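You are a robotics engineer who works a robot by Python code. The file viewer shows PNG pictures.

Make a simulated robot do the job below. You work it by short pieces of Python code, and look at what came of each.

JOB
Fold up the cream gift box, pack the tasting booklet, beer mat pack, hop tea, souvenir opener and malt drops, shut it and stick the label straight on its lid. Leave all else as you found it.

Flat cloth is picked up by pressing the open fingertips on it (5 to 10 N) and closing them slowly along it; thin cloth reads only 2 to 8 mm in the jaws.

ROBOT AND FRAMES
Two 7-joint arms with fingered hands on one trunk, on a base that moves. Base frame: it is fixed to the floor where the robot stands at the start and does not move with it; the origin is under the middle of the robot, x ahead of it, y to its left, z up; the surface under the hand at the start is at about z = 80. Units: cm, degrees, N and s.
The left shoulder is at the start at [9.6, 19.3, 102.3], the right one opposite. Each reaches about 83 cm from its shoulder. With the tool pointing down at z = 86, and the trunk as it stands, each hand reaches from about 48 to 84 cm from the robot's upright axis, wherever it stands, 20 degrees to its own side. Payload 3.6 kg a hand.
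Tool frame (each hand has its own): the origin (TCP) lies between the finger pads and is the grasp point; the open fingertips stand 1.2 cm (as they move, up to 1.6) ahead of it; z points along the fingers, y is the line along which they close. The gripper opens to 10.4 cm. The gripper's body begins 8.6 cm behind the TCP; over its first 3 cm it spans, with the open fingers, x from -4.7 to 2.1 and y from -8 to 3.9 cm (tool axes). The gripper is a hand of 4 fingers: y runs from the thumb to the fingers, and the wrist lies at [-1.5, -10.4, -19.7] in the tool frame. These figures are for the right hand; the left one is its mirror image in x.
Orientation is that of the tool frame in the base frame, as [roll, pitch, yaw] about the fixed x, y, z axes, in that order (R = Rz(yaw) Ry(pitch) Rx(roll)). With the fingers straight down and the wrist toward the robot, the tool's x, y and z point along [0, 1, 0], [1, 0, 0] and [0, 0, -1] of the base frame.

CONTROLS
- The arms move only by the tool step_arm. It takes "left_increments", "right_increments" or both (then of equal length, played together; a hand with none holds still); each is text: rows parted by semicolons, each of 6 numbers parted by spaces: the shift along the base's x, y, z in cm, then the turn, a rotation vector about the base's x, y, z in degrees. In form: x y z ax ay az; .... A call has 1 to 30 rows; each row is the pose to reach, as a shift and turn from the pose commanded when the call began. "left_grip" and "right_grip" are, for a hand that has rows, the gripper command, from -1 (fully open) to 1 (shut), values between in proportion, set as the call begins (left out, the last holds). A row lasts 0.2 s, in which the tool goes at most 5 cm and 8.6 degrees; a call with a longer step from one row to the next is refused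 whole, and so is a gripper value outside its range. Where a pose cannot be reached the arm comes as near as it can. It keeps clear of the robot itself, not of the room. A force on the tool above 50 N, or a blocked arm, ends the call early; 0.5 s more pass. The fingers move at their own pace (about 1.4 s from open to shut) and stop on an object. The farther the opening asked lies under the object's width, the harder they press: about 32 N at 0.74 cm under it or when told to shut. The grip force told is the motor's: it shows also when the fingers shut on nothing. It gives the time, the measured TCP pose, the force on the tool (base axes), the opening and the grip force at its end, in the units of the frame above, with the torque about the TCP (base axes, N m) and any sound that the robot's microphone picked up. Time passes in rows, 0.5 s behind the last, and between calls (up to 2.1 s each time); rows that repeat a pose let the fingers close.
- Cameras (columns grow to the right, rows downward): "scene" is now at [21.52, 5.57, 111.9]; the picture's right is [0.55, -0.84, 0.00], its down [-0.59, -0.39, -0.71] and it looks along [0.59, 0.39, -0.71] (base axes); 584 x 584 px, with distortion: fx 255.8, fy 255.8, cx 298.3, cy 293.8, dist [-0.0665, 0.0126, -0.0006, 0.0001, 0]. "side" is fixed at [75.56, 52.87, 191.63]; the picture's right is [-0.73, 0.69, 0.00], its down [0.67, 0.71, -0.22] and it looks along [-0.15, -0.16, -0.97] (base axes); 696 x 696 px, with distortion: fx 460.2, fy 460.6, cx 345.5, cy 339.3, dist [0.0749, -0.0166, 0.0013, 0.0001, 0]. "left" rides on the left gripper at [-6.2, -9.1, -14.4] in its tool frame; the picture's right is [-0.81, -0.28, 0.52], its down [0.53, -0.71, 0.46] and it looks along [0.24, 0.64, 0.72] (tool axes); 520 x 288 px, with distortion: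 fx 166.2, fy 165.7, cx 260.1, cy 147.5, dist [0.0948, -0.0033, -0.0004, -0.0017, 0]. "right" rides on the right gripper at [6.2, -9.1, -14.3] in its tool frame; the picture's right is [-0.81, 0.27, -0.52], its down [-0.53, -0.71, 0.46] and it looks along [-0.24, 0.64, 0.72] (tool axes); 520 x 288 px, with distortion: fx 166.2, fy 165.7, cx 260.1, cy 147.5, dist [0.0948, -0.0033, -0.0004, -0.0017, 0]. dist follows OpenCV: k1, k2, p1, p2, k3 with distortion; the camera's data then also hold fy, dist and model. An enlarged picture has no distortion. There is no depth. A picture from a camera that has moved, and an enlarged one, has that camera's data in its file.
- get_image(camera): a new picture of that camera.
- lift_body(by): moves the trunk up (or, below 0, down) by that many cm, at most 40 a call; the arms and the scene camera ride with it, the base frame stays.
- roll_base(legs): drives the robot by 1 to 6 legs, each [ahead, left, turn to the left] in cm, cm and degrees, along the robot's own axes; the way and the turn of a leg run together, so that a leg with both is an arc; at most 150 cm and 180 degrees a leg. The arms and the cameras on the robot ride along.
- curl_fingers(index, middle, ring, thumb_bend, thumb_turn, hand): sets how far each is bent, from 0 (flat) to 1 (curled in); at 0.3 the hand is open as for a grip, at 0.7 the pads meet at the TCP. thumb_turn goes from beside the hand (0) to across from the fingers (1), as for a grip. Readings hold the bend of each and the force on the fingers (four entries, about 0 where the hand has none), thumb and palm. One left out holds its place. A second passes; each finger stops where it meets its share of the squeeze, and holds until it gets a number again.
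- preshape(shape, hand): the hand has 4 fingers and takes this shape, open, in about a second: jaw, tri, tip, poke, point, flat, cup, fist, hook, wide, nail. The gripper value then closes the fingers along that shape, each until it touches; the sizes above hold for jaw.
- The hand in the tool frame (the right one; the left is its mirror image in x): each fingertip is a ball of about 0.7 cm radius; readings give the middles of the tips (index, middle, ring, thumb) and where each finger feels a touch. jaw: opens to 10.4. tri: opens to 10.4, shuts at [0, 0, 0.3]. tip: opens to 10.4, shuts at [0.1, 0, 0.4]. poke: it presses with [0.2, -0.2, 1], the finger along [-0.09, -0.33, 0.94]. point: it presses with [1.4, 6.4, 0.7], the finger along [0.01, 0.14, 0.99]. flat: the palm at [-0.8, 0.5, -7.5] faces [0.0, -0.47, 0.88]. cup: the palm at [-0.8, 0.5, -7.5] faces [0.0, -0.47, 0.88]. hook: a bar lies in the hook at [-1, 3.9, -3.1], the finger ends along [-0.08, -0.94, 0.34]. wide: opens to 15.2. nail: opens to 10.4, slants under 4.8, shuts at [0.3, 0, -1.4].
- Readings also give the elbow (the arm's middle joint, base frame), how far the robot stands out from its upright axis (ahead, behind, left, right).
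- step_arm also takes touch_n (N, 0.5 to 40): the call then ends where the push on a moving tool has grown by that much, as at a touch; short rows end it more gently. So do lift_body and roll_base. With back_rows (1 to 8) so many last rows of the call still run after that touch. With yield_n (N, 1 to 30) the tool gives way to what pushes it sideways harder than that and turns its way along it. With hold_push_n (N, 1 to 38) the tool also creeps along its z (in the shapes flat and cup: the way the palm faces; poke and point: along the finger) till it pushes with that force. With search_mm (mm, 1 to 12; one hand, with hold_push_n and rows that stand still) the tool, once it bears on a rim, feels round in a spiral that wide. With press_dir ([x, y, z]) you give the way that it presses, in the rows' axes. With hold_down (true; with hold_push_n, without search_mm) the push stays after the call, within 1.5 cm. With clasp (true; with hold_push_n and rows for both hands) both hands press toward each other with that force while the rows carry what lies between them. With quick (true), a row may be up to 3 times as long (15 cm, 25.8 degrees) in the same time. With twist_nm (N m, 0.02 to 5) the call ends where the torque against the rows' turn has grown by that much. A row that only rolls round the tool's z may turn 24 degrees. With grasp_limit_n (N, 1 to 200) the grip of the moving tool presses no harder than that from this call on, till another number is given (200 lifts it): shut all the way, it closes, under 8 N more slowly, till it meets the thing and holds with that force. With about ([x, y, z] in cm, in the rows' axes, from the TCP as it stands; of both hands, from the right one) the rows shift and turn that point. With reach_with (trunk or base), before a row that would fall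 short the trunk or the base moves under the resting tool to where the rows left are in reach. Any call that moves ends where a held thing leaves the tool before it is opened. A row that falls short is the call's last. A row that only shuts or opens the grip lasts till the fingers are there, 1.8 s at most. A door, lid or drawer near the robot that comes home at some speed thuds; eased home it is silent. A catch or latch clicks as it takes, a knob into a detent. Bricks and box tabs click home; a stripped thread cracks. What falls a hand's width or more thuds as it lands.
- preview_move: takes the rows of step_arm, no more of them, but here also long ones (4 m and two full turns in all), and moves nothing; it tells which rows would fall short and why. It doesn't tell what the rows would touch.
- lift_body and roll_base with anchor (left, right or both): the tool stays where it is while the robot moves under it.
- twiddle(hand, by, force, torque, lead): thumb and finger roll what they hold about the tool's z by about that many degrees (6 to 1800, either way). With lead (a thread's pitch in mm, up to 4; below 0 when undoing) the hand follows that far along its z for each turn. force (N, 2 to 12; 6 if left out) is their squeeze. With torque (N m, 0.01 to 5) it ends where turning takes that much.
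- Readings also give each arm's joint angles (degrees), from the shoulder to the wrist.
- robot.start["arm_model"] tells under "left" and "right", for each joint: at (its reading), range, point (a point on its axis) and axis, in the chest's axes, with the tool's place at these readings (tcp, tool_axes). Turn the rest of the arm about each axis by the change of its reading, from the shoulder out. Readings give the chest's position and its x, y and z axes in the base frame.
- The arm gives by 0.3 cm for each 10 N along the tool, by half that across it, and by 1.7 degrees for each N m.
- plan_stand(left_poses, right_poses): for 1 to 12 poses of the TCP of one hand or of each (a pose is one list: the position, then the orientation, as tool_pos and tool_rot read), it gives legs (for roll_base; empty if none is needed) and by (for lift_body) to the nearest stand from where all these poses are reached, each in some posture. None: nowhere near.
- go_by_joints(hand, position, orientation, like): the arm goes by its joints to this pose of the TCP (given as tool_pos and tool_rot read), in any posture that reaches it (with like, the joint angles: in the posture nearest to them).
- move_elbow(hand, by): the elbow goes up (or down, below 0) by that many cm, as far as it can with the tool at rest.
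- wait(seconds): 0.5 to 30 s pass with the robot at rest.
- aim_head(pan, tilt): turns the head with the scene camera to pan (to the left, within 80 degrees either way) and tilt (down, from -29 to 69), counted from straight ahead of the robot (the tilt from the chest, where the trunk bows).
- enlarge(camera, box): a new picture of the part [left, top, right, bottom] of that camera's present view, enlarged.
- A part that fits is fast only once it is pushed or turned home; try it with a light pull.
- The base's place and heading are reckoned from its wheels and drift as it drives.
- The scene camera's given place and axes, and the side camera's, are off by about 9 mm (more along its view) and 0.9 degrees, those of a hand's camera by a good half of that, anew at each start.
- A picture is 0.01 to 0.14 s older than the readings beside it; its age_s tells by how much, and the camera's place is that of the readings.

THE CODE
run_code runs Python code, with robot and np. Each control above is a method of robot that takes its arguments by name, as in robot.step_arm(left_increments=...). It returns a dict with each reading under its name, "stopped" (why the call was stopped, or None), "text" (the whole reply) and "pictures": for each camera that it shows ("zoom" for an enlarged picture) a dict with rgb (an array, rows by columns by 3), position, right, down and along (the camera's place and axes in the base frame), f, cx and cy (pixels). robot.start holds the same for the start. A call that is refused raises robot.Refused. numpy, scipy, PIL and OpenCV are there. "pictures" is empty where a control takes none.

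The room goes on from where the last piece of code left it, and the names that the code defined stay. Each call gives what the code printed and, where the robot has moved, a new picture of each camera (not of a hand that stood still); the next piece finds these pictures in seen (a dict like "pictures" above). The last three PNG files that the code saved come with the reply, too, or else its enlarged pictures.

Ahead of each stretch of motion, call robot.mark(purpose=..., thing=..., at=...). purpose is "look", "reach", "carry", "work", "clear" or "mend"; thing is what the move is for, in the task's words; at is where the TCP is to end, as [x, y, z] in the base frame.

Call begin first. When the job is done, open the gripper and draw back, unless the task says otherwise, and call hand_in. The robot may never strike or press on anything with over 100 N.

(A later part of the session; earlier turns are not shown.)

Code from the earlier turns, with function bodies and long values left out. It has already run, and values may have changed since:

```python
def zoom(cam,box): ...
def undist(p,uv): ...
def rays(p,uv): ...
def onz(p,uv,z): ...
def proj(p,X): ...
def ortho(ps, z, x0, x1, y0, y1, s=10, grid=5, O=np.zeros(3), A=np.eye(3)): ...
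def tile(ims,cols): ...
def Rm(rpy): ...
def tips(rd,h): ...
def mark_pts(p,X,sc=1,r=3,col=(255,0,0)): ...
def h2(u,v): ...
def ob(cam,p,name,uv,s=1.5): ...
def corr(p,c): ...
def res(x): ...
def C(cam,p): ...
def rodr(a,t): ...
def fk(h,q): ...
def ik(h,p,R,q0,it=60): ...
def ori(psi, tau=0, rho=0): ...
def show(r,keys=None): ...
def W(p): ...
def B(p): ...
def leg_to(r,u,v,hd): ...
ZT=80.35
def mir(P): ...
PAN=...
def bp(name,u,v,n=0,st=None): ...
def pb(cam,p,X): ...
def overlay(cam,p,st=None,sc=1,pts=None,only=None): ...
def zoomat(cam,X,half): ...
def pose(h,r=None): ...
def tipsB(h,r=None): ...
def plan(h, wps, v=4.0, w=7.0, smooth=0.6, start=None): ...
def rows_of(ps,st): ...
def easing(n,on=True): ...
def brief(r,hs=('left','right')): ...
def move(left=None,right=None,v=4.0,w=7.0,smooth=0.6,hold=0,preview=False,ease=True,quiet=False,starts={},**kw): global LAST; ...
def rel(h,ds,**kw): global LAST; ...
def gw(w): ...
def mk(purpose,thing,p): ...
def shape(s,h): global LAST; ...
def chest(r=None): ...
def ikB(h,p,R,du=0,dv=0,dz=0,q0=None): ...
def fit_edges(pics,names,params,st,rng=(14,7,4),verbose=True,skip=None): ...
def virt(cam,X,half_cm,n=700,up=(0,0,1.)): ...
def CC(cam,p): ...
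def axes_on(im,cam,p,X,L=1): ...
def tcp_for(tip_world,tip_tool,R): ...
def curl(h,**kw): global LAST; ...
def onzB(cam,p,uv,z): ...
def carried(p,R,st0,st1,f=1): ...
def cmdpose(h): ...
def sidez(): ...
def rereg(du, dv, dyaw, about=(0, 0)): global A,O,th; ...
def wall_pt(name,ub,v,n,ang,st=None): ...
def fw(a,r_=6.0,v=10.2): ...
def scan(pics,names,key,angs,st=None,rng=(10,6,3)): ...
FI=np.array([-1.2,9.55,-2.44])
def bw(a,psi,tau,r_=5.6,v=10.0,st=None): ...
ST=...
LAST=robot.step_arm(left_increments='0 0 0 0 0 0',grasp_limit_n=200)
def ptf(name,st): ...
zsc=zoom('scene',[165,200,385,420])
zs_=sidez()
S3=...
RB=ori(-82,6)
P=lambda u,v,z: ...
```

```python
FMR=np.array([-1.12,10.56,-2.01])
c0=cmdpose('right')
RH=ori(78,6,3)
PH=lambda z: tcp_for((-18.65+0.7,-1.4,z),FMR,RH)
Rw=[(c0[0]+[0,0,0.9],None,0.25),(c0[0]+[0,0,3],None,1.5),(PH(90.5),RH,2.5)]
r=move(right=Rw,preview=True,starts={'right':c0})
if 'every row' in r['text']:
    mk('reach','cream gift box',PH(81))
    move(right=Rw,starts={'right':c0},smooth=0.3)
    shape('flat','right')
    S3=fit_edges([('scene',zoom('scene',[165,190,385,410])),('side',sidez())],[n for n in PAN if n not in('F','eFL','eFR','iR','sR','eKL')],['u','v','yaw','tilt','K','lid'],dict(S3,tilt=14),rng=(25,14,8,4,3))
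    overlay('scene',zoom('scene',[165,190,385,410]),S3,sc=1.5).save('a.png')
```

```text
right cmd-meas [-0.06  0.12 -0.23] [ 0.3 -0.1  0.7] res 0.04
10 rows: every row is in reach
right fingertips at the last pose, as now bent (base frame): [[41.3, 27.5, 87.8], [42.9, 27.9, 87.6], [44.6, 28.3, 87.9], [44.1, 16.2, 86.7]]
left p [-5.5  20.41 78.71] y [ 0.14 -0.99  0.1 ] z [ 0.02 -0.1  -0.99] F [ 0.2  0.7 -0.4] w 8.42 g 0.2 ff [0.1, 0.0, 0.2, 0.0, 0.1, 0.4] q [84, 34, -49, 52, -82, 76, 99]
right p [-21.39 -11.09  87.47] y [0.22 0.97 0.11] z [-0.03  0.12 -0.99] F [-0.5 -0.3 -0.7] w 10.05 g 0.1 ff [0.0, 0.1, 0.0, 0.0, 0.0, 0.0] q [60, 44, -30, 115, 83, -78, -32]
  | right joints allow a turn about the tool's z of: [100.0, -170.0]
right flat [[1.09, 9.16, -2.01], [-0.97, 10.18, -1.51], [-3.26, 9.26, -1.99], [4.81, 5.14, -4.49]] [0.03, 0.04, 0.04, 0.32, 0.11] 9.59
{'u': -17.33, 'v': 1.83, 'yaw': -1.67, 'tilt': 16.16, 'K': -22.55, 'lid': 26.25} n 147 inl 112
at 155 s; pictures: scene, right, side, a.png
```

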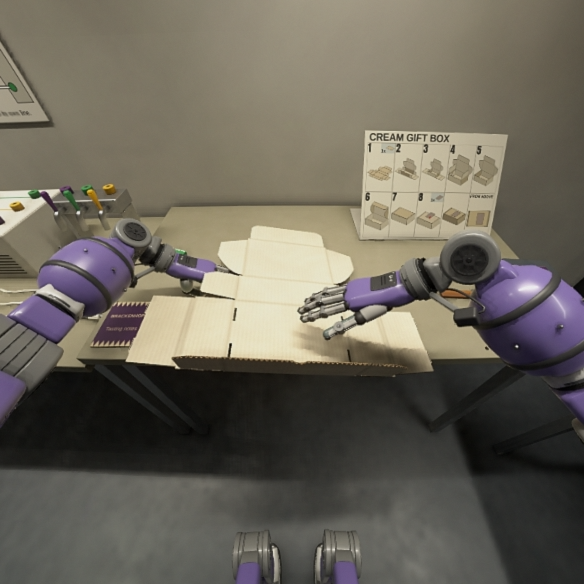

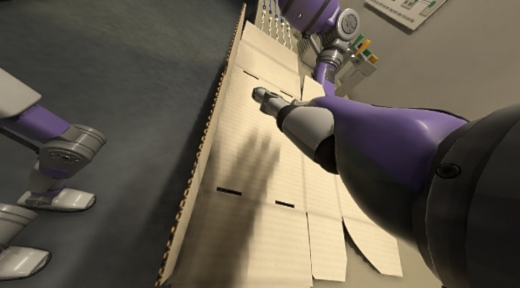

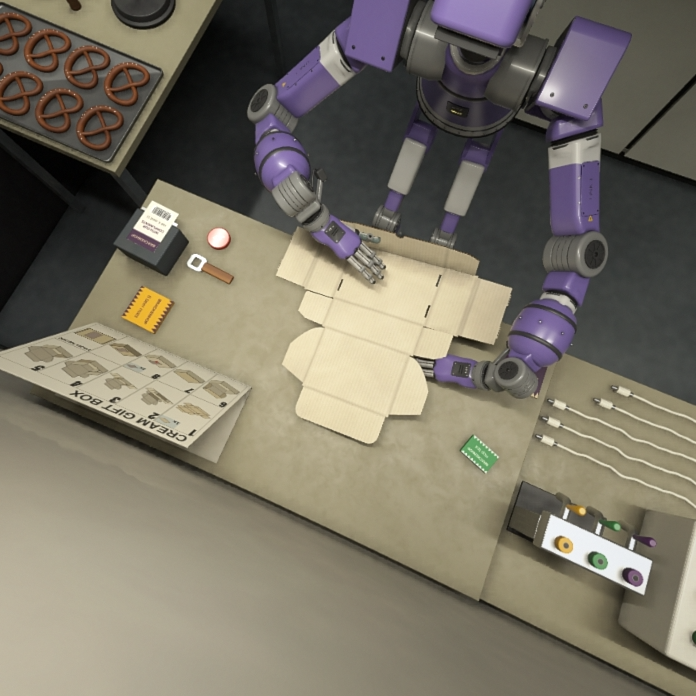

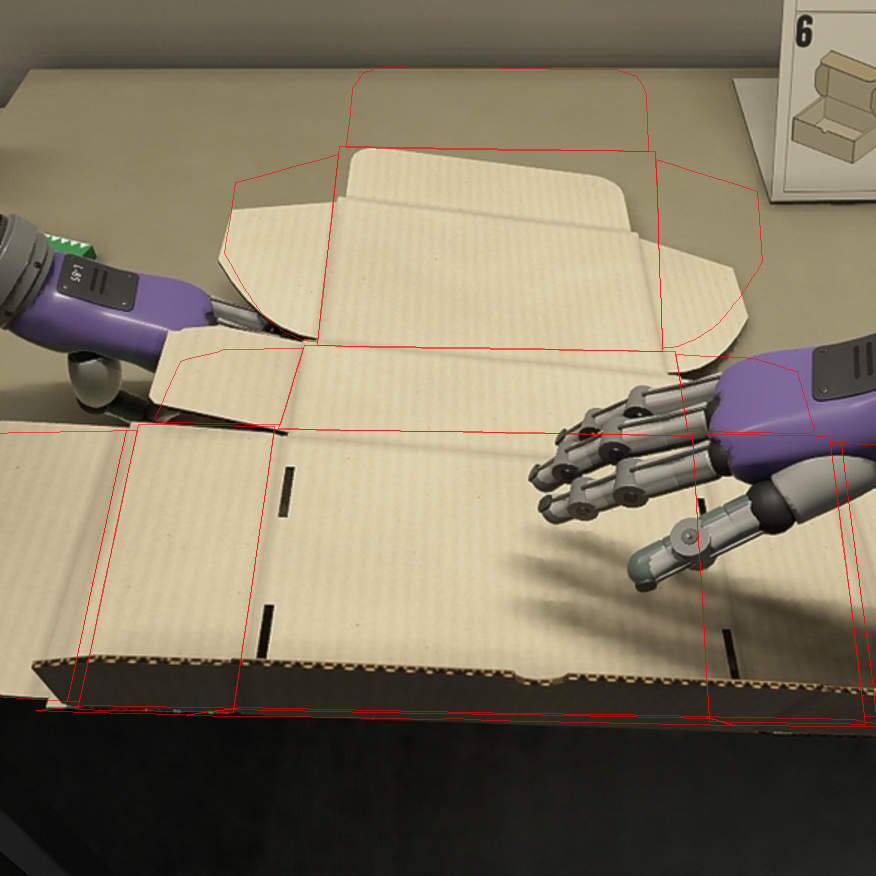

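```python
mk('work','cream gift box',PH(80.5))
move(right=[(PH(85.5),RH,2.5),(PH(81.0),RH,0.8)],smooth=0.3)
print(tipsB('right'))
r=rel('right',[(0,0,-0.4),(0,0,-0.8),(0,0,-1.2),(0,0,-1.5),(0,0,-1.5),(0,0,-1.5)],hold_push_n=20,hold_down=True,press_dir=[0,0,-1])
print(tipsB('right'),r['right_fingertips']);brief(r,('left',));print(tipsB('left'))
zsc=zoom('scene',[165,170,405,410]);zs_=sidez()
ST=fit_edges([('side',zs_)],['oL','iL','oR','iR'],['u','v','yaw'],dict(ST,tilt=0),rng=(14,8,4,3))
S3=scan([('scene',zsc),('side',zs_)],['K','lid','tuck','dL','dR','eKR'],'K',(10,16,22,28,34),rng=(20,10,4))
tile([overlay('scene',zsc,S3,sc=1.43),overlay('side',zs_,S3,sc=1.2)],2).save('a.png')
```

```text
left p [-5.47 20.56 78.51] y [ 0.14 -0.99  0.1 ] z [ 0.02 -0.1  -0.99] F [-0.1  1.  -3.9] w 8.45 g 1.5 ff [3.3, 0.0, 0.5, 0.0, 0.1, 0.1] q [84, 34, -49, 52, -82, 76, 99]
right p [-21.19 -11.24  78.39] y [0.21 0.97 0.13] z [-0.02  0.14 -0.99] F [ 1.1 -0.5  8.8] w 9.59 g 0.0 ff [0.0, 3.8, 4.8, 0.0, 0.0, 0.1] q [52, 42, -32, 106, 79, -69, -44]
  | left_touch: [[-1.37, 7.04, -5.97], -, [3.16, 6.3, -6.99], -] | right_touch: [-, [-1.18, 10.75, -1.81], [-3.43, 10.0, -2.26], -] | right joints allow a turn about the tool's z of: [150.0, -160.0]
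[[-20.20112933  -2.09140863  82.07342452]
 [-17.85440275  -1.34632504  81.95584547]
 [-15.76878322  -2.61483658  82.26059063]
 [-23.92490852  -5.57382076  83.99570813]]
right p [-21.   -11.04  77.02] y [0.22 0.96 0.16] z [ 0.    0.17 -0.99] F [ 2.  -1.3 18.1] w 9.59 g 0.0 ff [0.5, 9.4, 8.2, 0.0, 0.0, 0.0] q [50, 41, -32, 104, 80, -66, -48]
  | left_mean force: [0.08, 3.5, -5.88] | left_touch: [[-1.38, 8.73, -4.28], -, -, -] | right_mean force: [1.95, -1.47, 16.5] | right_touch: [[1.12, 9.52, -1.82], [-1.18, 10.66, -1.62], [-3.32, 9.79, -1.97], -] | right joints allow a turn about the tool's z of: [160.0, -160.0]
[[-20.15183623  -1.90199622  81.02921439]
 [-17.58091439  -1.22295643  80.92593893]
 [-15.64614771  -2.59615349  80.95768372]
 [-23.8211375   -5.54318212  82.75472692]] [[1.25, 9.64, -2.41], [-1.12, 10.83, -2.19], [-3.3, 9.93, -2.45], [4.12, 5.63, -4.73]]
left p [-5.47 20.6  78.37] y [ 0.14 -0.99  0.09] z [ 0.02 -0.09 -1.  ] F [ 1.1  3.2 -6.9] w 8.45 g 3.3 ff [7.3, 0.0, 0.0, 0.1, 0.0, 0.0] q [84, 34, -49, 52, -82, 76, 100]
  | left_mean force: [0.08, 3.5, -5.88] | left_touch: [[-1.38, 8.73, -4.28], -, -, -] | right_mean force: [1.95, -1.47, 16.5] | right_touch: [[1.12, 9.52, -1.82], [-1.18, 10.66, -1.62], [-3.32, 9.79, -1.97], -] | right joints allow a turn about the tool's z of: [160.0, -160.0]
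[[-5.17074541 11.23583217 81.73991581]
 [-2.99476132 10.50408229 81.27361617]
 [-0.90621456 11.49652138 81.9140356 ]
 [-6.26064218 21.08604688 82.42940493]]
{'u': -18.88, 'v': 0.62, 'yaw': -1.87} n 84 inl 65
K 31.0 inliers 154
at 159 s; pictures: scene, right, left, side, a.png
```

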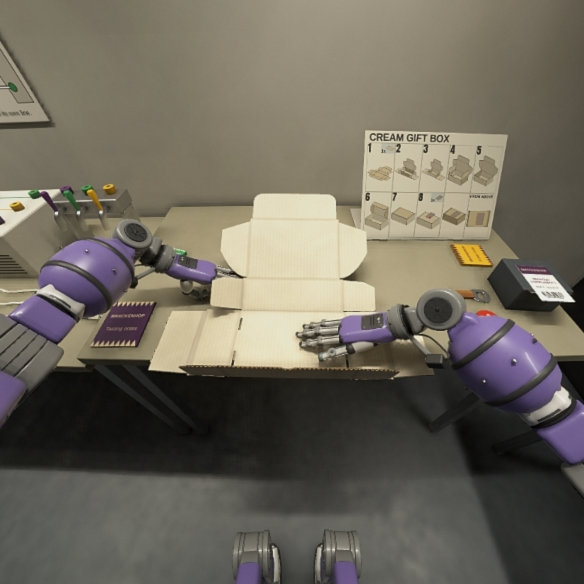

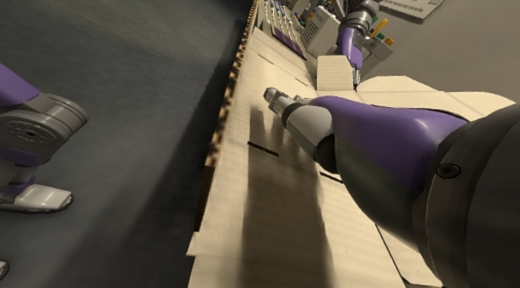

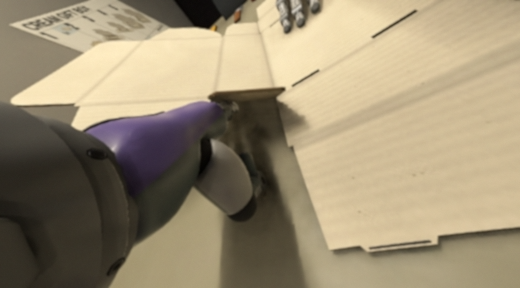

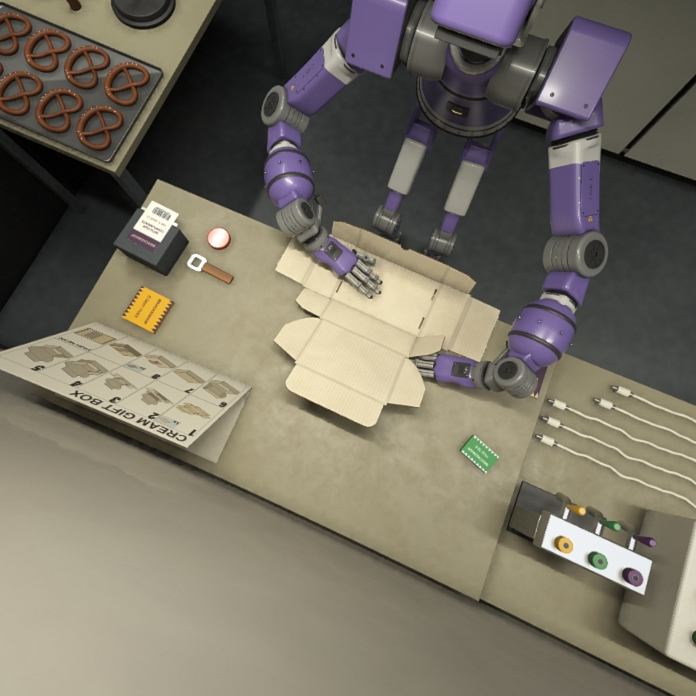

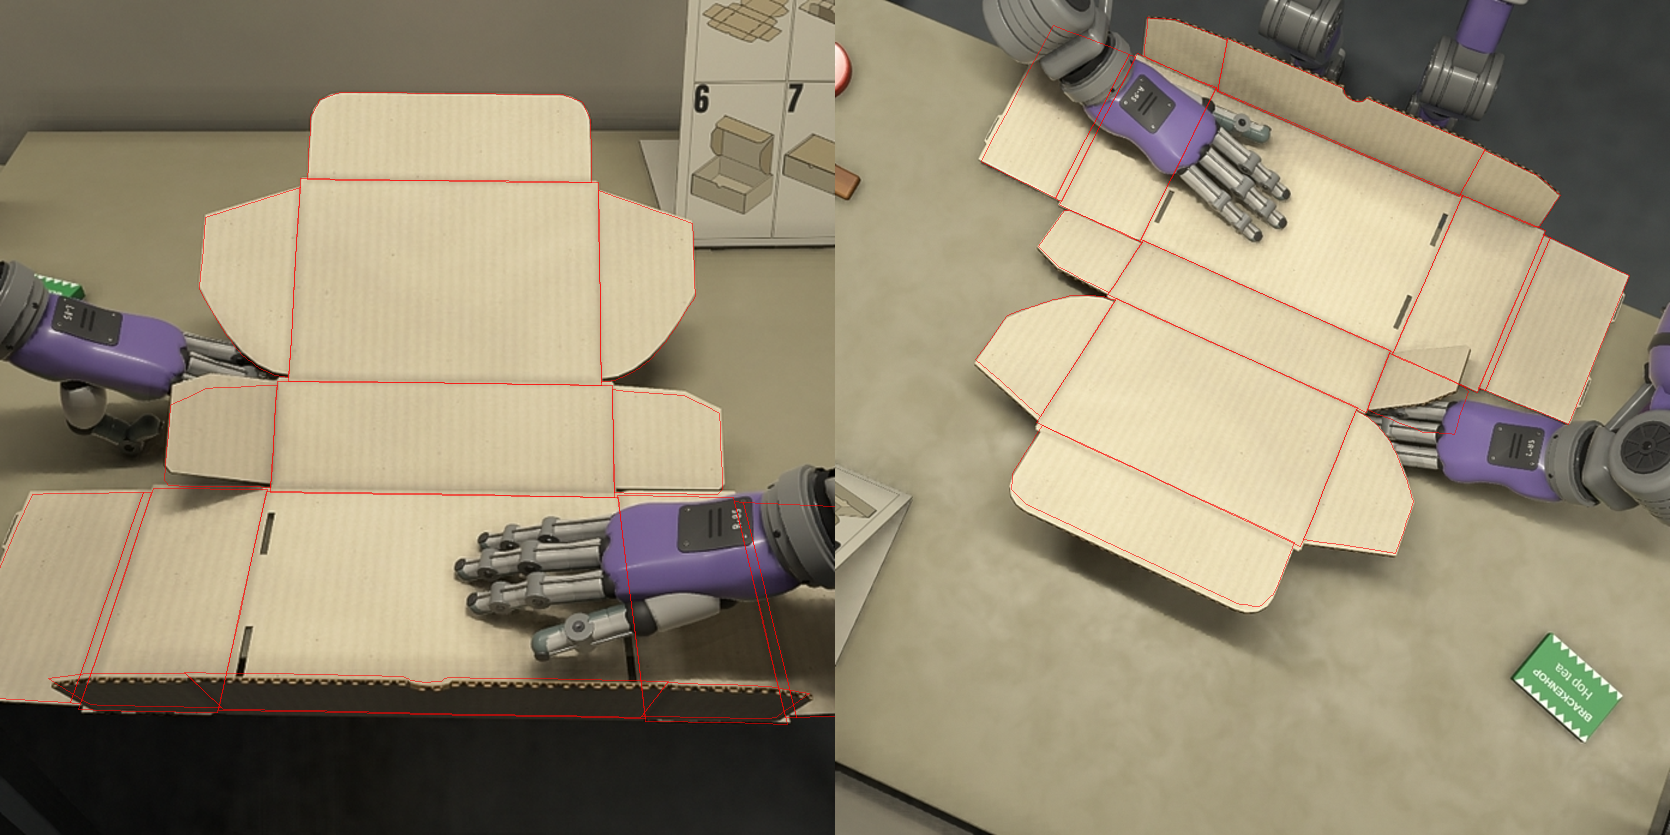

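```python
ST['K']=31
def bw(a,gam,tau,r_=5.7,v=9.9):
    R=ori(-90-gam+ST['yaw'],tau); return tcp_for(wall_pt('K',7.85+r_,v,-0.95,a),FI,R),R
arc=[bw(35,-9,7),bw(47,-7,9),bw(60,-3,10),bw(75,1,10),bw(88,4,10),bw(100,6,10)]
over=[bw(112,6,10),bw(125,6,10),bw(140,6,10)]
c0=cmdpose('left')
r=move(left=arc+over,preview=True,v=1.1,w=4,starts={'left':c0})
if 'every row' in r['text']:
    mk('work','cream gift box',arc[-1][0])
    move(left=arc,v=1.1,w=4,smooth=0.3,starts={'left':c0},hold=2)
    print(tipsB('left'))
    zsc=zoom('scene',[165,150,425,410]);zs_=sidez()
    ST=fit_edges([('side',zs_)],['oL','iL','oR','iR'],['u','v','yaw'],ST,rng=(14,8,4,3))
    S3=scan([('scene',zsc),('side',zs_)],['K','lid','tuck','dL','dR','eKR'],'K',(80,85,90,95,100),rng=(20,10,4))
    tile([overlay('scene',zsc,S3,sc=1.43),overlay('side',zs_,S3,sc=1.2)],2).save('a.png')
```

```text
left cmd-meas [ 0.33 -0.07  0.37] [ 2.  -3.7 -1.2] res 0.42
11 rows: every row is in reach
left fingertips at the last pose, as now bent (base frame): [[40.6, 44.5, 84.4], [43.5, 43.8, 84.6], [45.4, 45.3, 84.7], [38.7, 53.9, 84.6]]
left p [-8.5  18.48 82.19] y [-0.1  -0.97  0.21] z [-0.1  -0.2  -0.98] F [ 3.5 -1.5 -0.1] w 8.92 g 1.5 ff [3.1, 0.0, 0.1, 0.0, 0.0, 0.0] q [88, 31, -49, 47, -76, 92, 91]
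right p [-21.15 -11.01  76.96] y [0.2  0.96 0.17] z [ 0.    0.18 -0.98] F [-2.4 -1.9 20.6] w 9.59 g 0.1 ff [0.0, 14.8, 4.5, 0.1, 0.1, 0.1] q [50, 41, -32, 104, 81, -66, -49]
  | left_mean force: [3.17, 0.58, -1.16] | left_touch: [[-2.41, 10.46, -3.21], -, -, -] | right_mean force: [-0.85, -2.91, 18.63] | right_touch: [-, [-0.97, 10.65, -1.59], [-3.36, 9.6, -1.86], -] | left joints allow a turn about the tool's z of: [20.0, -60.0]
[[-10.98128541   9.48760169  87.57651987]
 [ -8.27717192   8.35590259  86.23427271]
 [ -5.97490715   9.02465529  86.27097115]
 [ -8.76496225  19.57187455  86.19914825]]
{'u': -19.3, 'v': 0.45, 'yaw': -0.53} n 92 inl 63
K 93.1 inliers 156
at 162 s; pictures: scene, right, left, side, a.png
```

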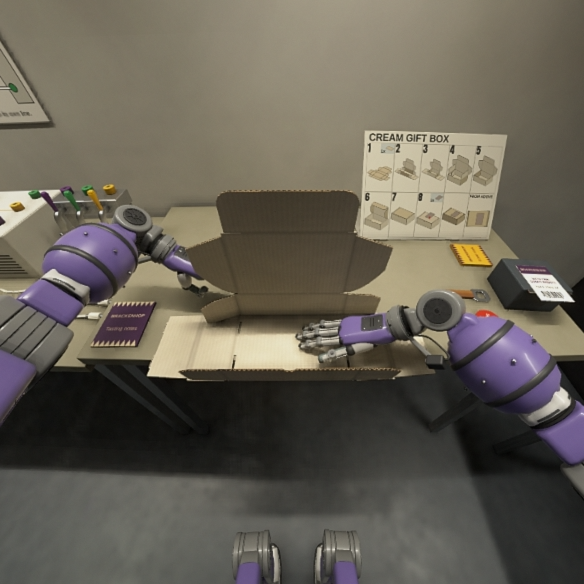

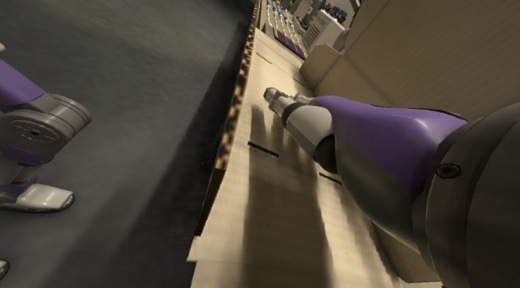

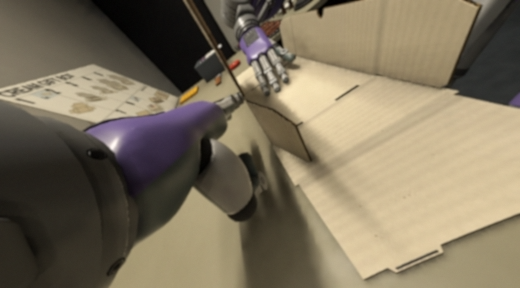

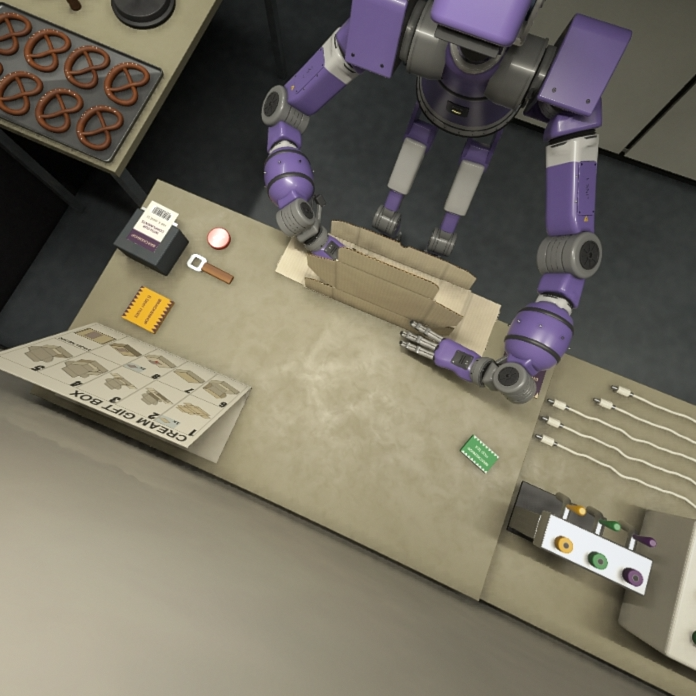

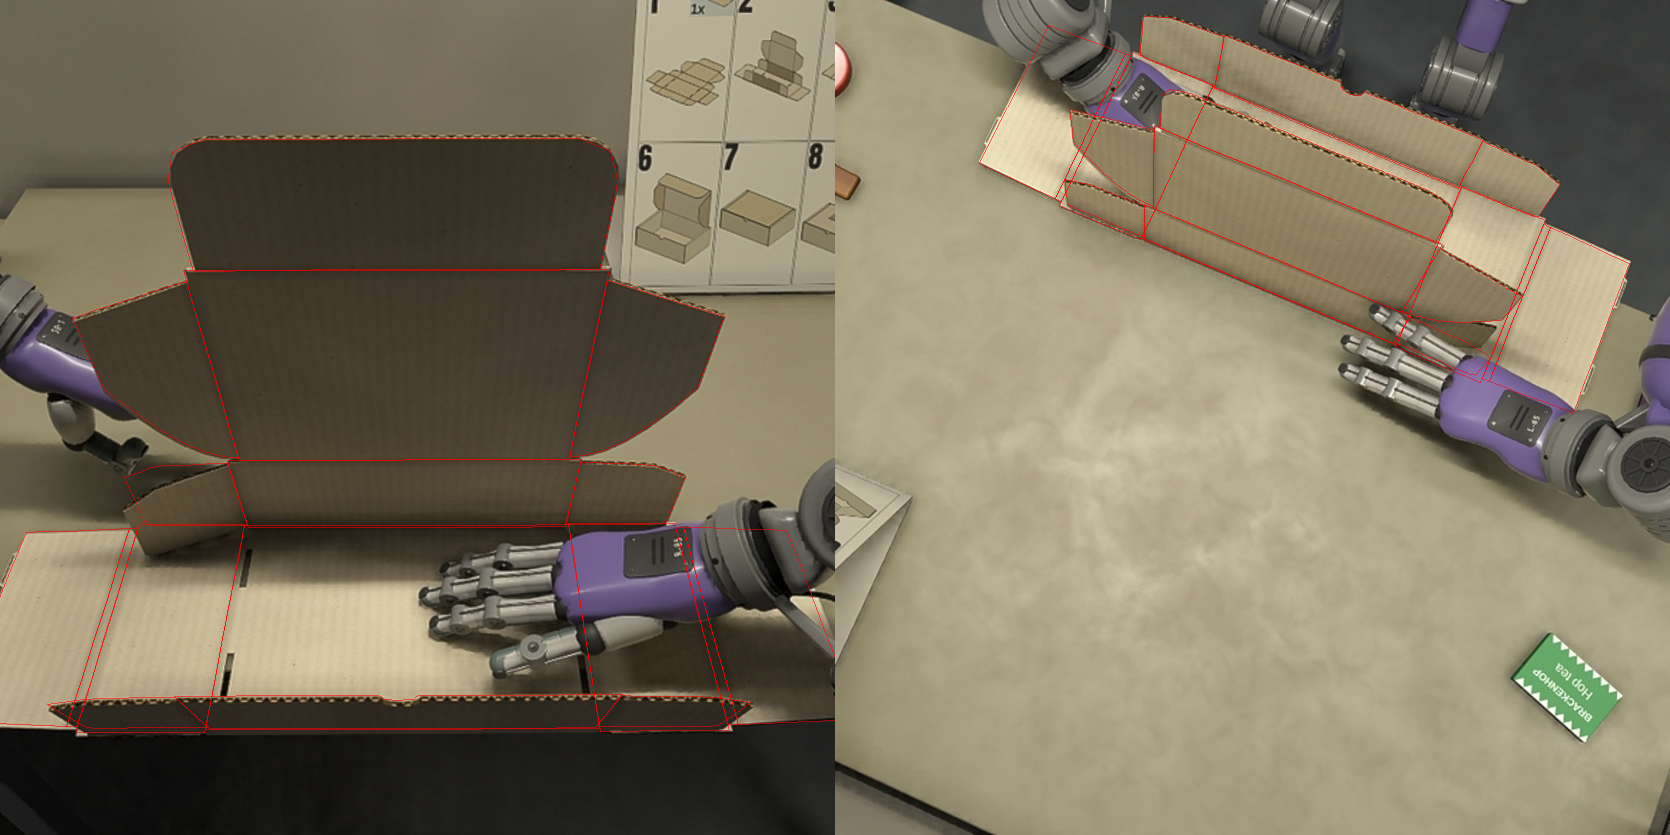

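```python
S3=scan([('scene',zsc),('side',zs_)],['eKL'],'eKL',(15,22,30,37),st=S3,rng=(12,6,3))
Lw=[bw(85,2,10,6.2),bw(70,-2,10,6.2),bw(55,-5,10,6.2),bw(43,-7,9,6.2),bw(43,-10,9,6.2,16),bw(50,-14,9,6.5,22)]
r=move(left=Lw,preview=True,v=2,w=5)
if 'every row' in r['text']:
    mk('mend','cream gift box',Lw[-1][0])
    move(left=Lw,v=2,w=5,smooth=0.3)
    zsc=zoom('scene',[165,150,425,410]);zs_=sidez()
    ST=fit_edges([('side',zs_)],['oL','iL','oR','iR'],['u','v','yaw'],ST,rng=(14,8,4,3))
    ST=scan([('scene',zsc),('side',zs_)],['K','lid','tuck','dL','dR','eKR'],'K',(45,50,55,60,65),rng=(20,10,4))
    ST=scan([('scene',zsc),('side',zs_)],['eKL'],'eKL',(15,22,30,37),rng=(12,6,3))
    tile([overlay('scene',zsc,sc=1.43),overlay('side',zs_,sc=1.2)],2).save('a.png')
```

```text
eKL 21.4 inliers 37
11 rows: every row is in reach
left fingertips at the last pose, as now bent (base frame): [[42.8, 57.8, 85.3], [45.7, 59.2, 84.1], [46.8, 61.1, 84.4], [37.7, 67.0, 84.5]]
left p [-7.23 31.67 80.58] y [ 0.22 -0.96  0.16] z [ 0.04 -0.16 -0.99] F [0.5 0.6 0.8] w 8.59 g 0.1 ff [0.0, 0.1, 0.1, 0.1, 0.1, 0.0] q [84, 43, -44, 45, -75, 83, 90]
right p [-21.17 -10.97  76.98] y [0.2  0.96 0.17] z [ 0.    0.17 -0.98] F [-3.  -2.  20.2] w 9.59 g 0.1 ff [0.0, 16.4, 3.6, 0.0, 0.1, 0.0] q [49, 41, -32, 104, 81, -66, -50]
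  | right_touch: [-, [-1.17, 10.67, -1.55], [-3.26, 9.59, -1.85], -] | left joints allow a turn about the tool's z of: [10.0, -50.0]
{'u': -19.4, 'v': 0.45, 'yaw': -0.4} n 94 inl 76
K 46.7 inliers 220
eKL 21.5 inliers 48
at 165 s; pictures: scene, left, side, a.png
```

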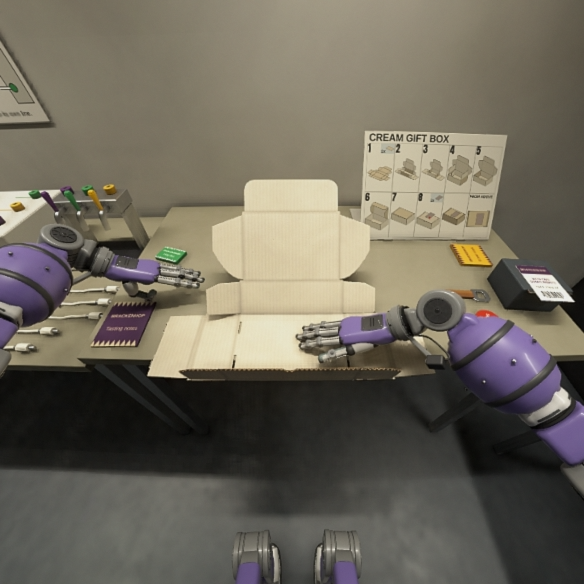

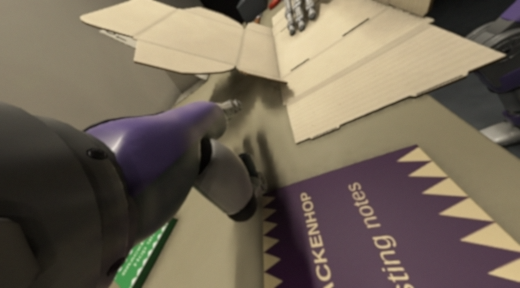

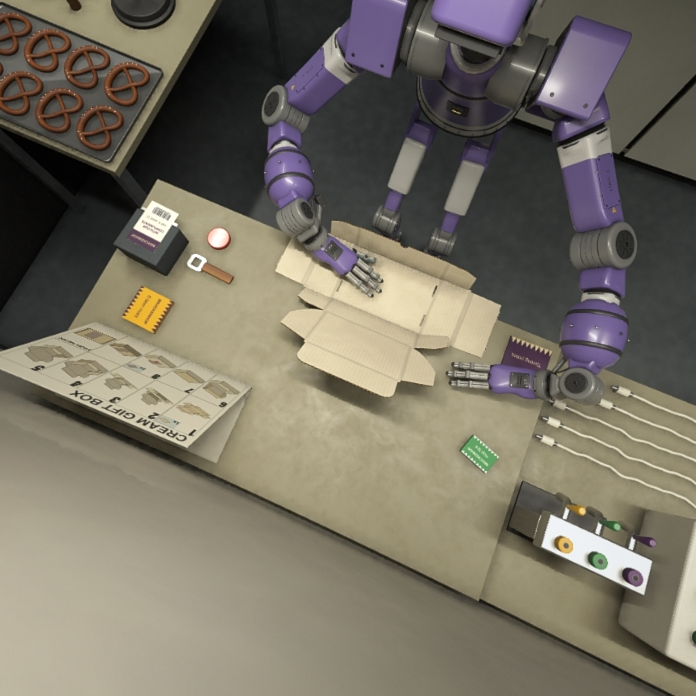

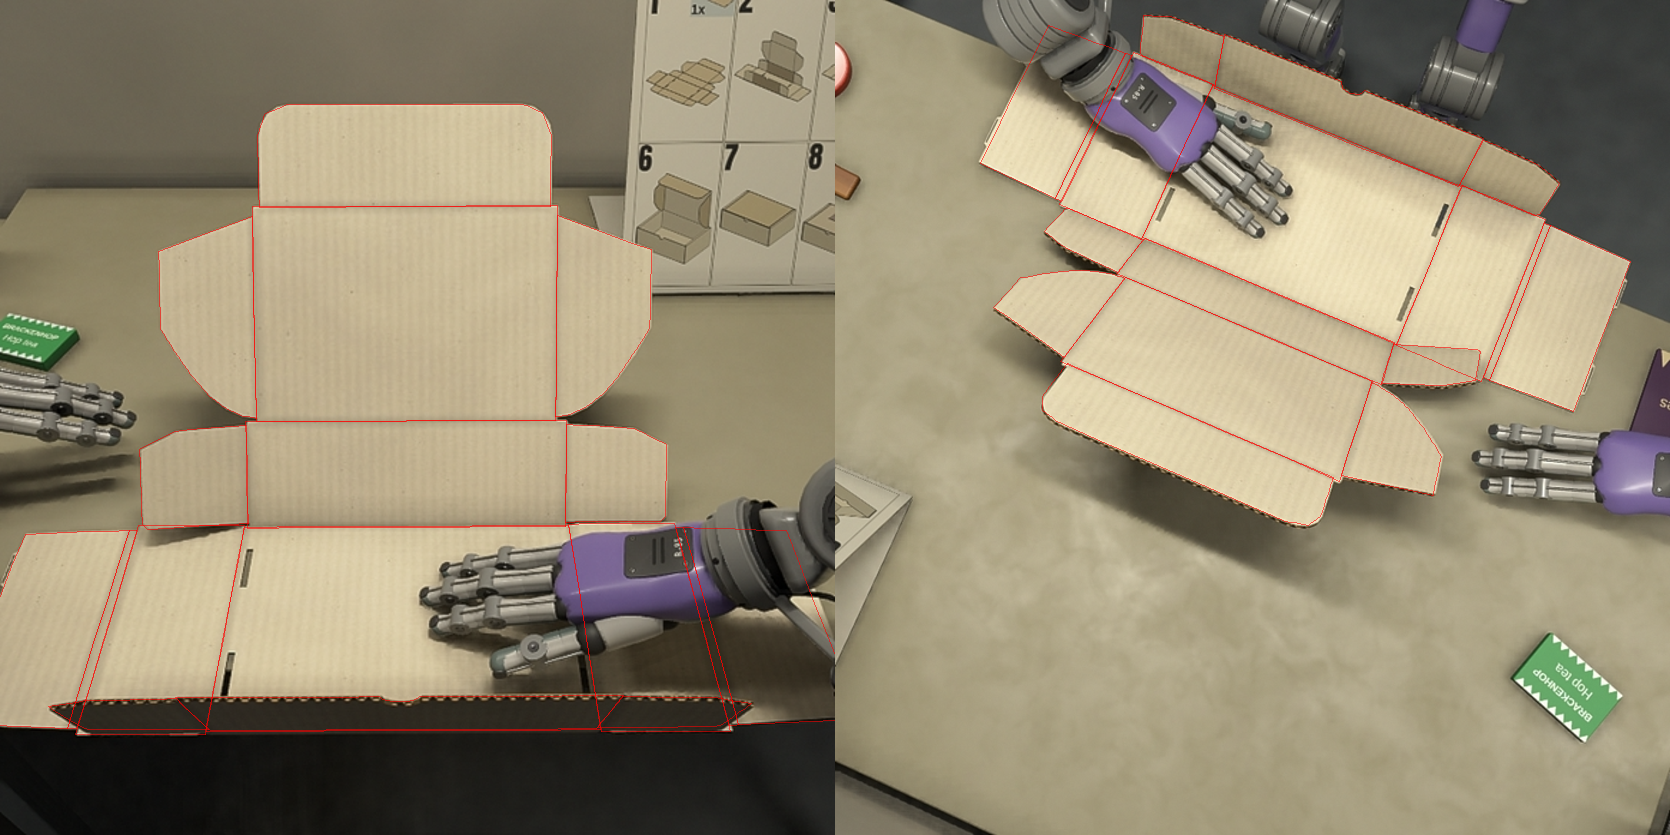

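```python
FR=np.array([3.14,9.84,-2.42])
Re=ori(-78,2)
def ear(a,x=5.8,r_=4.4,n=0.95,K=None):
    st=dict(ST,eKL=a,K=K or ST['K']); return tcp_for(bp('eKL',7.85+r_,11.8+x,n,st),FR,Re)
pl,Rl=pose('left')
Lw=[(pl+[-3,0.5,3],None),(ear(21,10,4.4,3.2),Re),(ear(21,5.8,4.4,2.0),Re),(ear(21),Re,1.2),(ear(3,K=44),Re,1.2),(ear(-17,K=41),Re,1.2)]
back=[(ear(10,7,4.4,1.5),Re,2),(ear(10,11.5,5,1.5),Re,2.5)]
r=move(left=Lw+back,preview=True,v=3)
if 'every row' in r['text']:
    mk('mend','cream gift box',Lw[-1][0])
    move(left=Lw,v=3,smooth=0.35,hold=1)
    zsc=zoom('scene',[165,150,425,410]);zs_=sidez()
    s=scan([('scene',zsc),('side',zs_)],['K','lid','tuck','dL','dR','eKR'],'K',(35,40,45),rng=(20,10,4))
    s=scan([('scene',zsc),('side',zs_)],['eKL'],'eKL',(-20,-12,-4),st=s,rng=(12,6,3))
    move(left=back,smooth=0.35)
    zsc=zoom('scene',[165,150,425,410]);zs_=sidez()
    ST=scan([('scene',zsc),('side',zs_)],['K','lid','tuck','dL','dR','eKR'],'K',(35,40,45),rng=(20,10,4))
    ST=scan([('scene',zsc),('side',zs_)],['eKL'],'eKL',(-10,-3,4,11),rng=(12,6,3))
    tile([overlay('scene',zsc,sc=1.43),overlay('side',zs_,sc=1.2)],2).save('a.png')
```

```text
16 rows: every row is in reach
left fingertips at the last pose, as now bent (base frame): [[35.6, 55.2, 86.4], [37.9, 55.9, 85.7], [39.2, 57.8, 86.1], [30.2, 63.7, 87.5]]
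left p [-12.97  26.59  79.67] y [ 0.21 -0.98  0.04] z [ 0.   -0.04 -1.  ] F [ 0.2 -0.4  1.2] w 8.52 g 1.2 ff [0.0, 0.0, 1.7, 0.0, 0.1, 0.0] q [72, 53, -46, 78, -80, 72, 110]
right p [-21.   -10.87  76.88] y [0.21 0.96 0.18] z [ 0.    0.18 -0.98] F [-1.4 -1.8 18.9] w 9.59 g 0.0 ff [0.0, 18.2, 0.9, 0.0, 0.1, 0.1] q [50, 41, -32, 104, 81, -66, -49]
  | left_touch: [-, -, [3.69, 9.86, -1.92], -] | right_touch: [-, [-1.1, 10.59, -1.57], [-3.27, 9.59, -1.96], -] | left joints allow a turn about the tool's z of: [300.0, -40.0]
K 23.0 inliers 187
eKL -1.8 inliers 38
left p [-15.46  32.48  83.6 ] y [ 0.21 -0.98  0.03] z [ 0.   -0.03 -1.  ] F [ 0.2 -0.2  0.3] w 8.44 g 0.1 ff [0.1, 0.0, 0.0, 0.0, 0.0, 0.0] q [71, 62, -42, 81, -74, 77, 107]
right p [-20.98 -10.86  76.92] y [0.2  0.96 0.18] z [ 0.    0.18 -0.98] F [-2.3 -2.4 19.2] w 9.59 g 0.0 ff [0.0, 18.0, 2.1, 0.1, 0.0, 0.0] q [49, 41, -32, 104, 81, -66, -50]
  | right_touch: [-, [-1.09, 10.64, -1.58], [-3.27, 9.64, -1.74], -] | left joints allow a turn about the tool's z of: [300.0, -40.0]
K 23.4 inliers 227
eKL 4.8 inliers 43
at 171 s; pictures: scene, left, side, a.png
```

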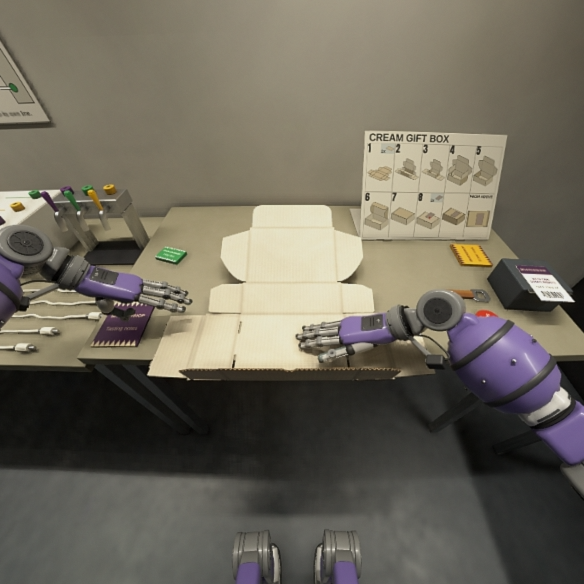

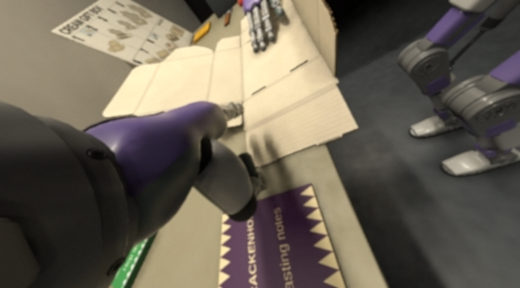

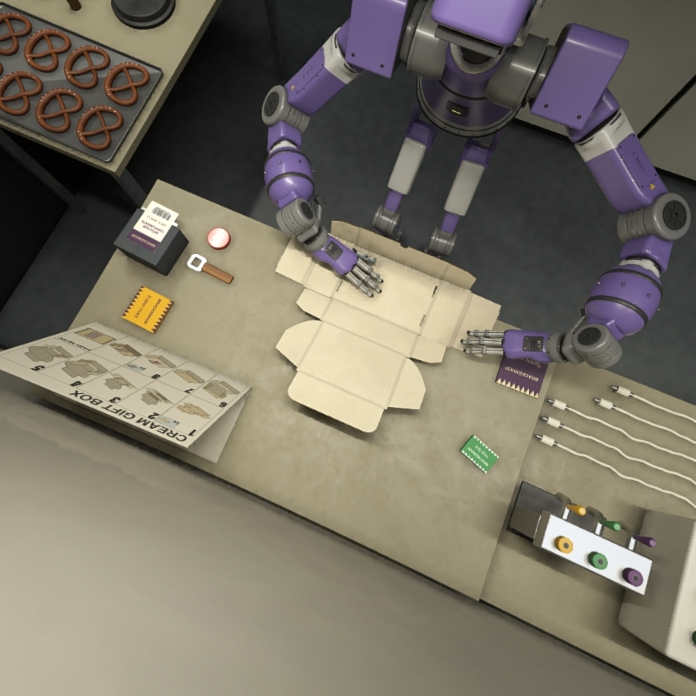

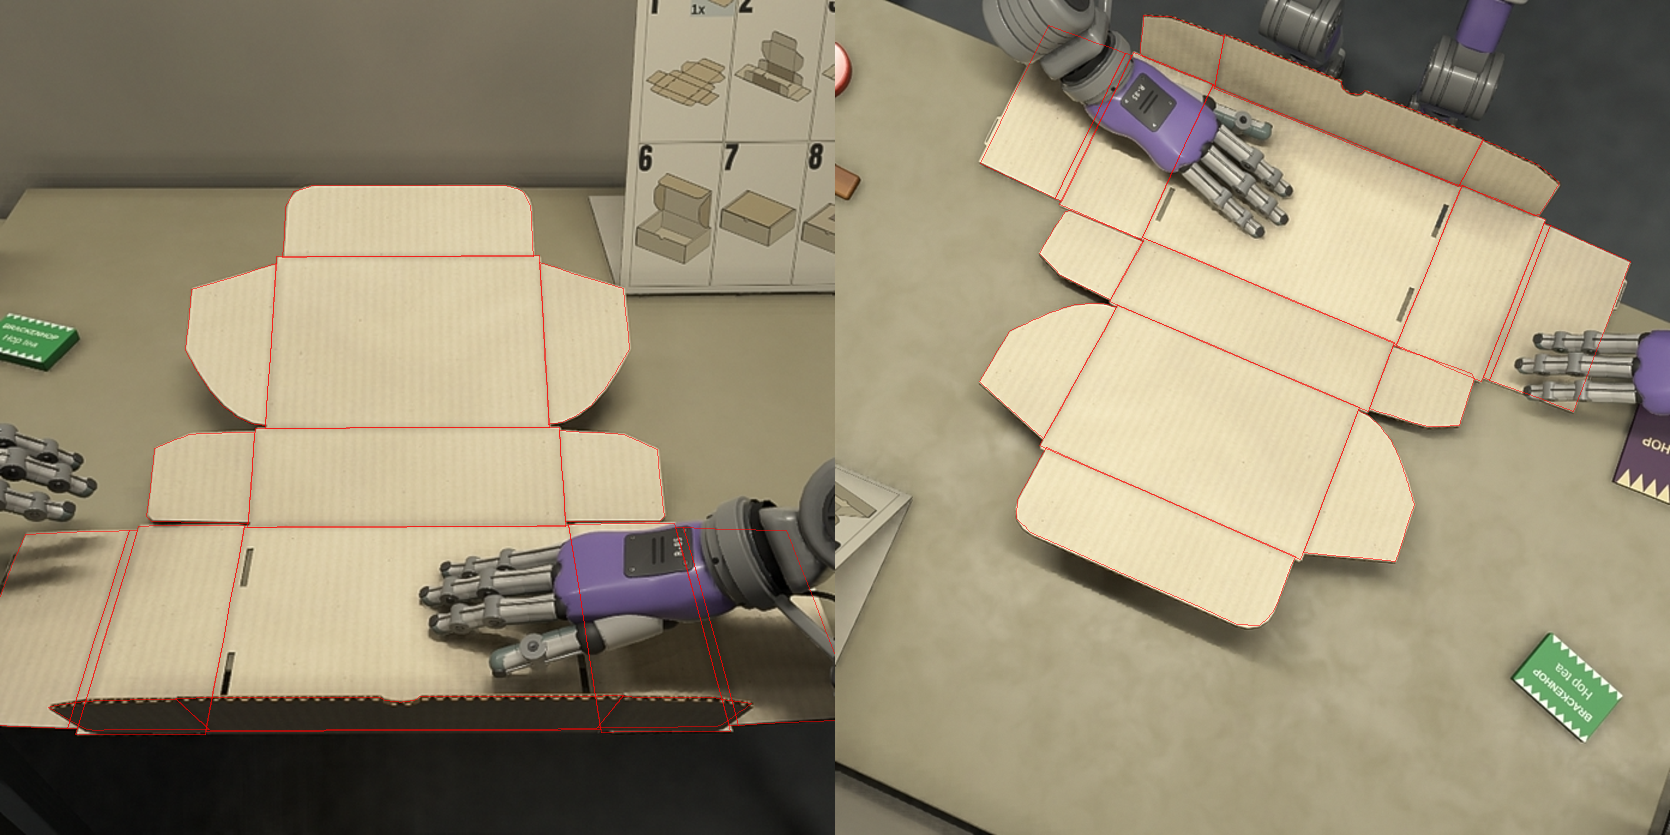

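```python
def bl(a,psi,tau,r_=10.0,v=9.9,n=-0.95):
    R=ori(psi+ST['yaw'],tau); return tcp_for(wall_pt('K',7.85+r_,v,n,a),FI,R),R
Lw=[bl(32,-70,6,9.0,23),bl(21,-70,6,9.6,21.5,-1.0),bl(21,-72,6,9.8,16,-1.0)+(2,),bl(23,-75,6,10,9.9)+(2,)]
arc=[bl(35,-77,7),bl(50,-80,8),bl(65,-84,9),bl(80,-86,10),bl(95,-86,10),bl(110,-86,10),bl(123,-86,10),bl(136,-86,10)]
r=move(left=Lw+arc,preview=True,v=1.6)
if 'every row' in r['text']:
    mk('reach','cream gift box',Lw[-1][0])
    move(left=Lw,v=3,smooth=0.35)
    mk('work','cream gift box',arc[-1][0])
    move(left=arc,v=1.6,smooth=0.3,hold=2)
    print(tipsB('left'))
    zsc=zoom('scene',[165,190,425,450]);zs_=sidez()
    ST=fit_edges([('side',zs_)],['oL','iL','oR','iR'],['u','v','yaw'],ST,rng=(14,8,4,3))
    s=scan([('scene',zsc),('side',zs_)],['K','lid','tuck','dR','eKR'],'K',(115,120,125,130,135),rng=(20,10,4))
    s=fit_edges([('scene',zsc),('side',zs_)],['K','lid','tuck','dR','eKR','eKL'],['K','lid'],s,rng=(10,6,4))
    tile([overlay('scene',zsc,s,sc=1.43),overlay('side',zs_,s,sc=1.2)],2).save('a.png')
```

```text
27 rows: every row is in reach
left fingertips at the last pose, as now bent (base frame): [[37.6, 42.8, 87.7], [40.0, 42.9, 87.6], [41.6, 44.7, 87.8], [33.4, 51.9, 87.8]]
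left p [-3.   19.54 79.92] y [ 0.25 -0.96  0.11] z [ 0.03 -0.11 -0.99] F [-0.9  0.9 -1.4] w 8.7 g 0.9 ff [1.9, 0.0, 0.1, 0.0, 0.0, 0.1] q [86, 32, -49, 50, -83, 73, 105]
right p [-20.96 -10.84  76.91] y [0.21 0.96 0.17] z [-0.    0.18 -0.98] F [-2.  -1.  19.8] w 9.59 g 0.0 ff [0.0, 19.6, 0.5, 0.0, 0.0, 0.0] q [50, 41, -32, 104, 81, -66, -49]
  | left_touch: [[-1.41, 4.2, -7.75], -, -, -] | right_touch: [-, [-1.11, 10.54, -1.56], [-3.32, 9.68, -1.72], -] | left joints allow a turn about the tool's z of: [20.0, -40.0]
left p [-17.13  19.12  83.73] y [ 0.08 -0.98  0.18] z [ 0.01 -0.18 -0.98] F [ 4.6 -0.   1. ] w 8.35 g 2.7 ff [4.5, 0.0, 0.1, 0.0, 0.0, 0.1] q [67, 55, -41, 94, -75, 71, 114]
right p [-21.14 -10.88  76.76] y [0.21 0.96 0.18] z [ 0.    0.18 -0.98] F [-3.6 -2.5 18. ] w 9.59 g 0.0 ff [0.2, 19.2, 1.2, 0.0, 0.0, 1.8] q [49, 41, -32, 104, 81, -66, -50]
  | left_mean force: [5.46, -0.2, 4.42] | left_touch: [[-1.85, 9.43, -2.01], -, -, -] | right_mean force: [-2.62, -2.6, 17.36] | right_touch: [-, [-1.11, 10.75, -1.68], [-3.34, 9.79, -1.87], -] | left joints allow a turn about the tool's z of: [300.0, -40.0]
[[-17.92051956  10.12500447  87.84897824]
 [-15.18558952   9.15727058  87.5045239 ]
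 [-13.12555703  10.25169939  87.80334112]
 [-17.89037072  20.00497718  87.72638019]]
{'u': -19.46, 'v': 0.43, 'yaw': 0.54} n 85 inl 72
K 135.9 inliers 57
{'K': 128.95, 'lid': 9.52} n 142 inl 95
at 177 s; pictures: scene, left, side, a.png
```

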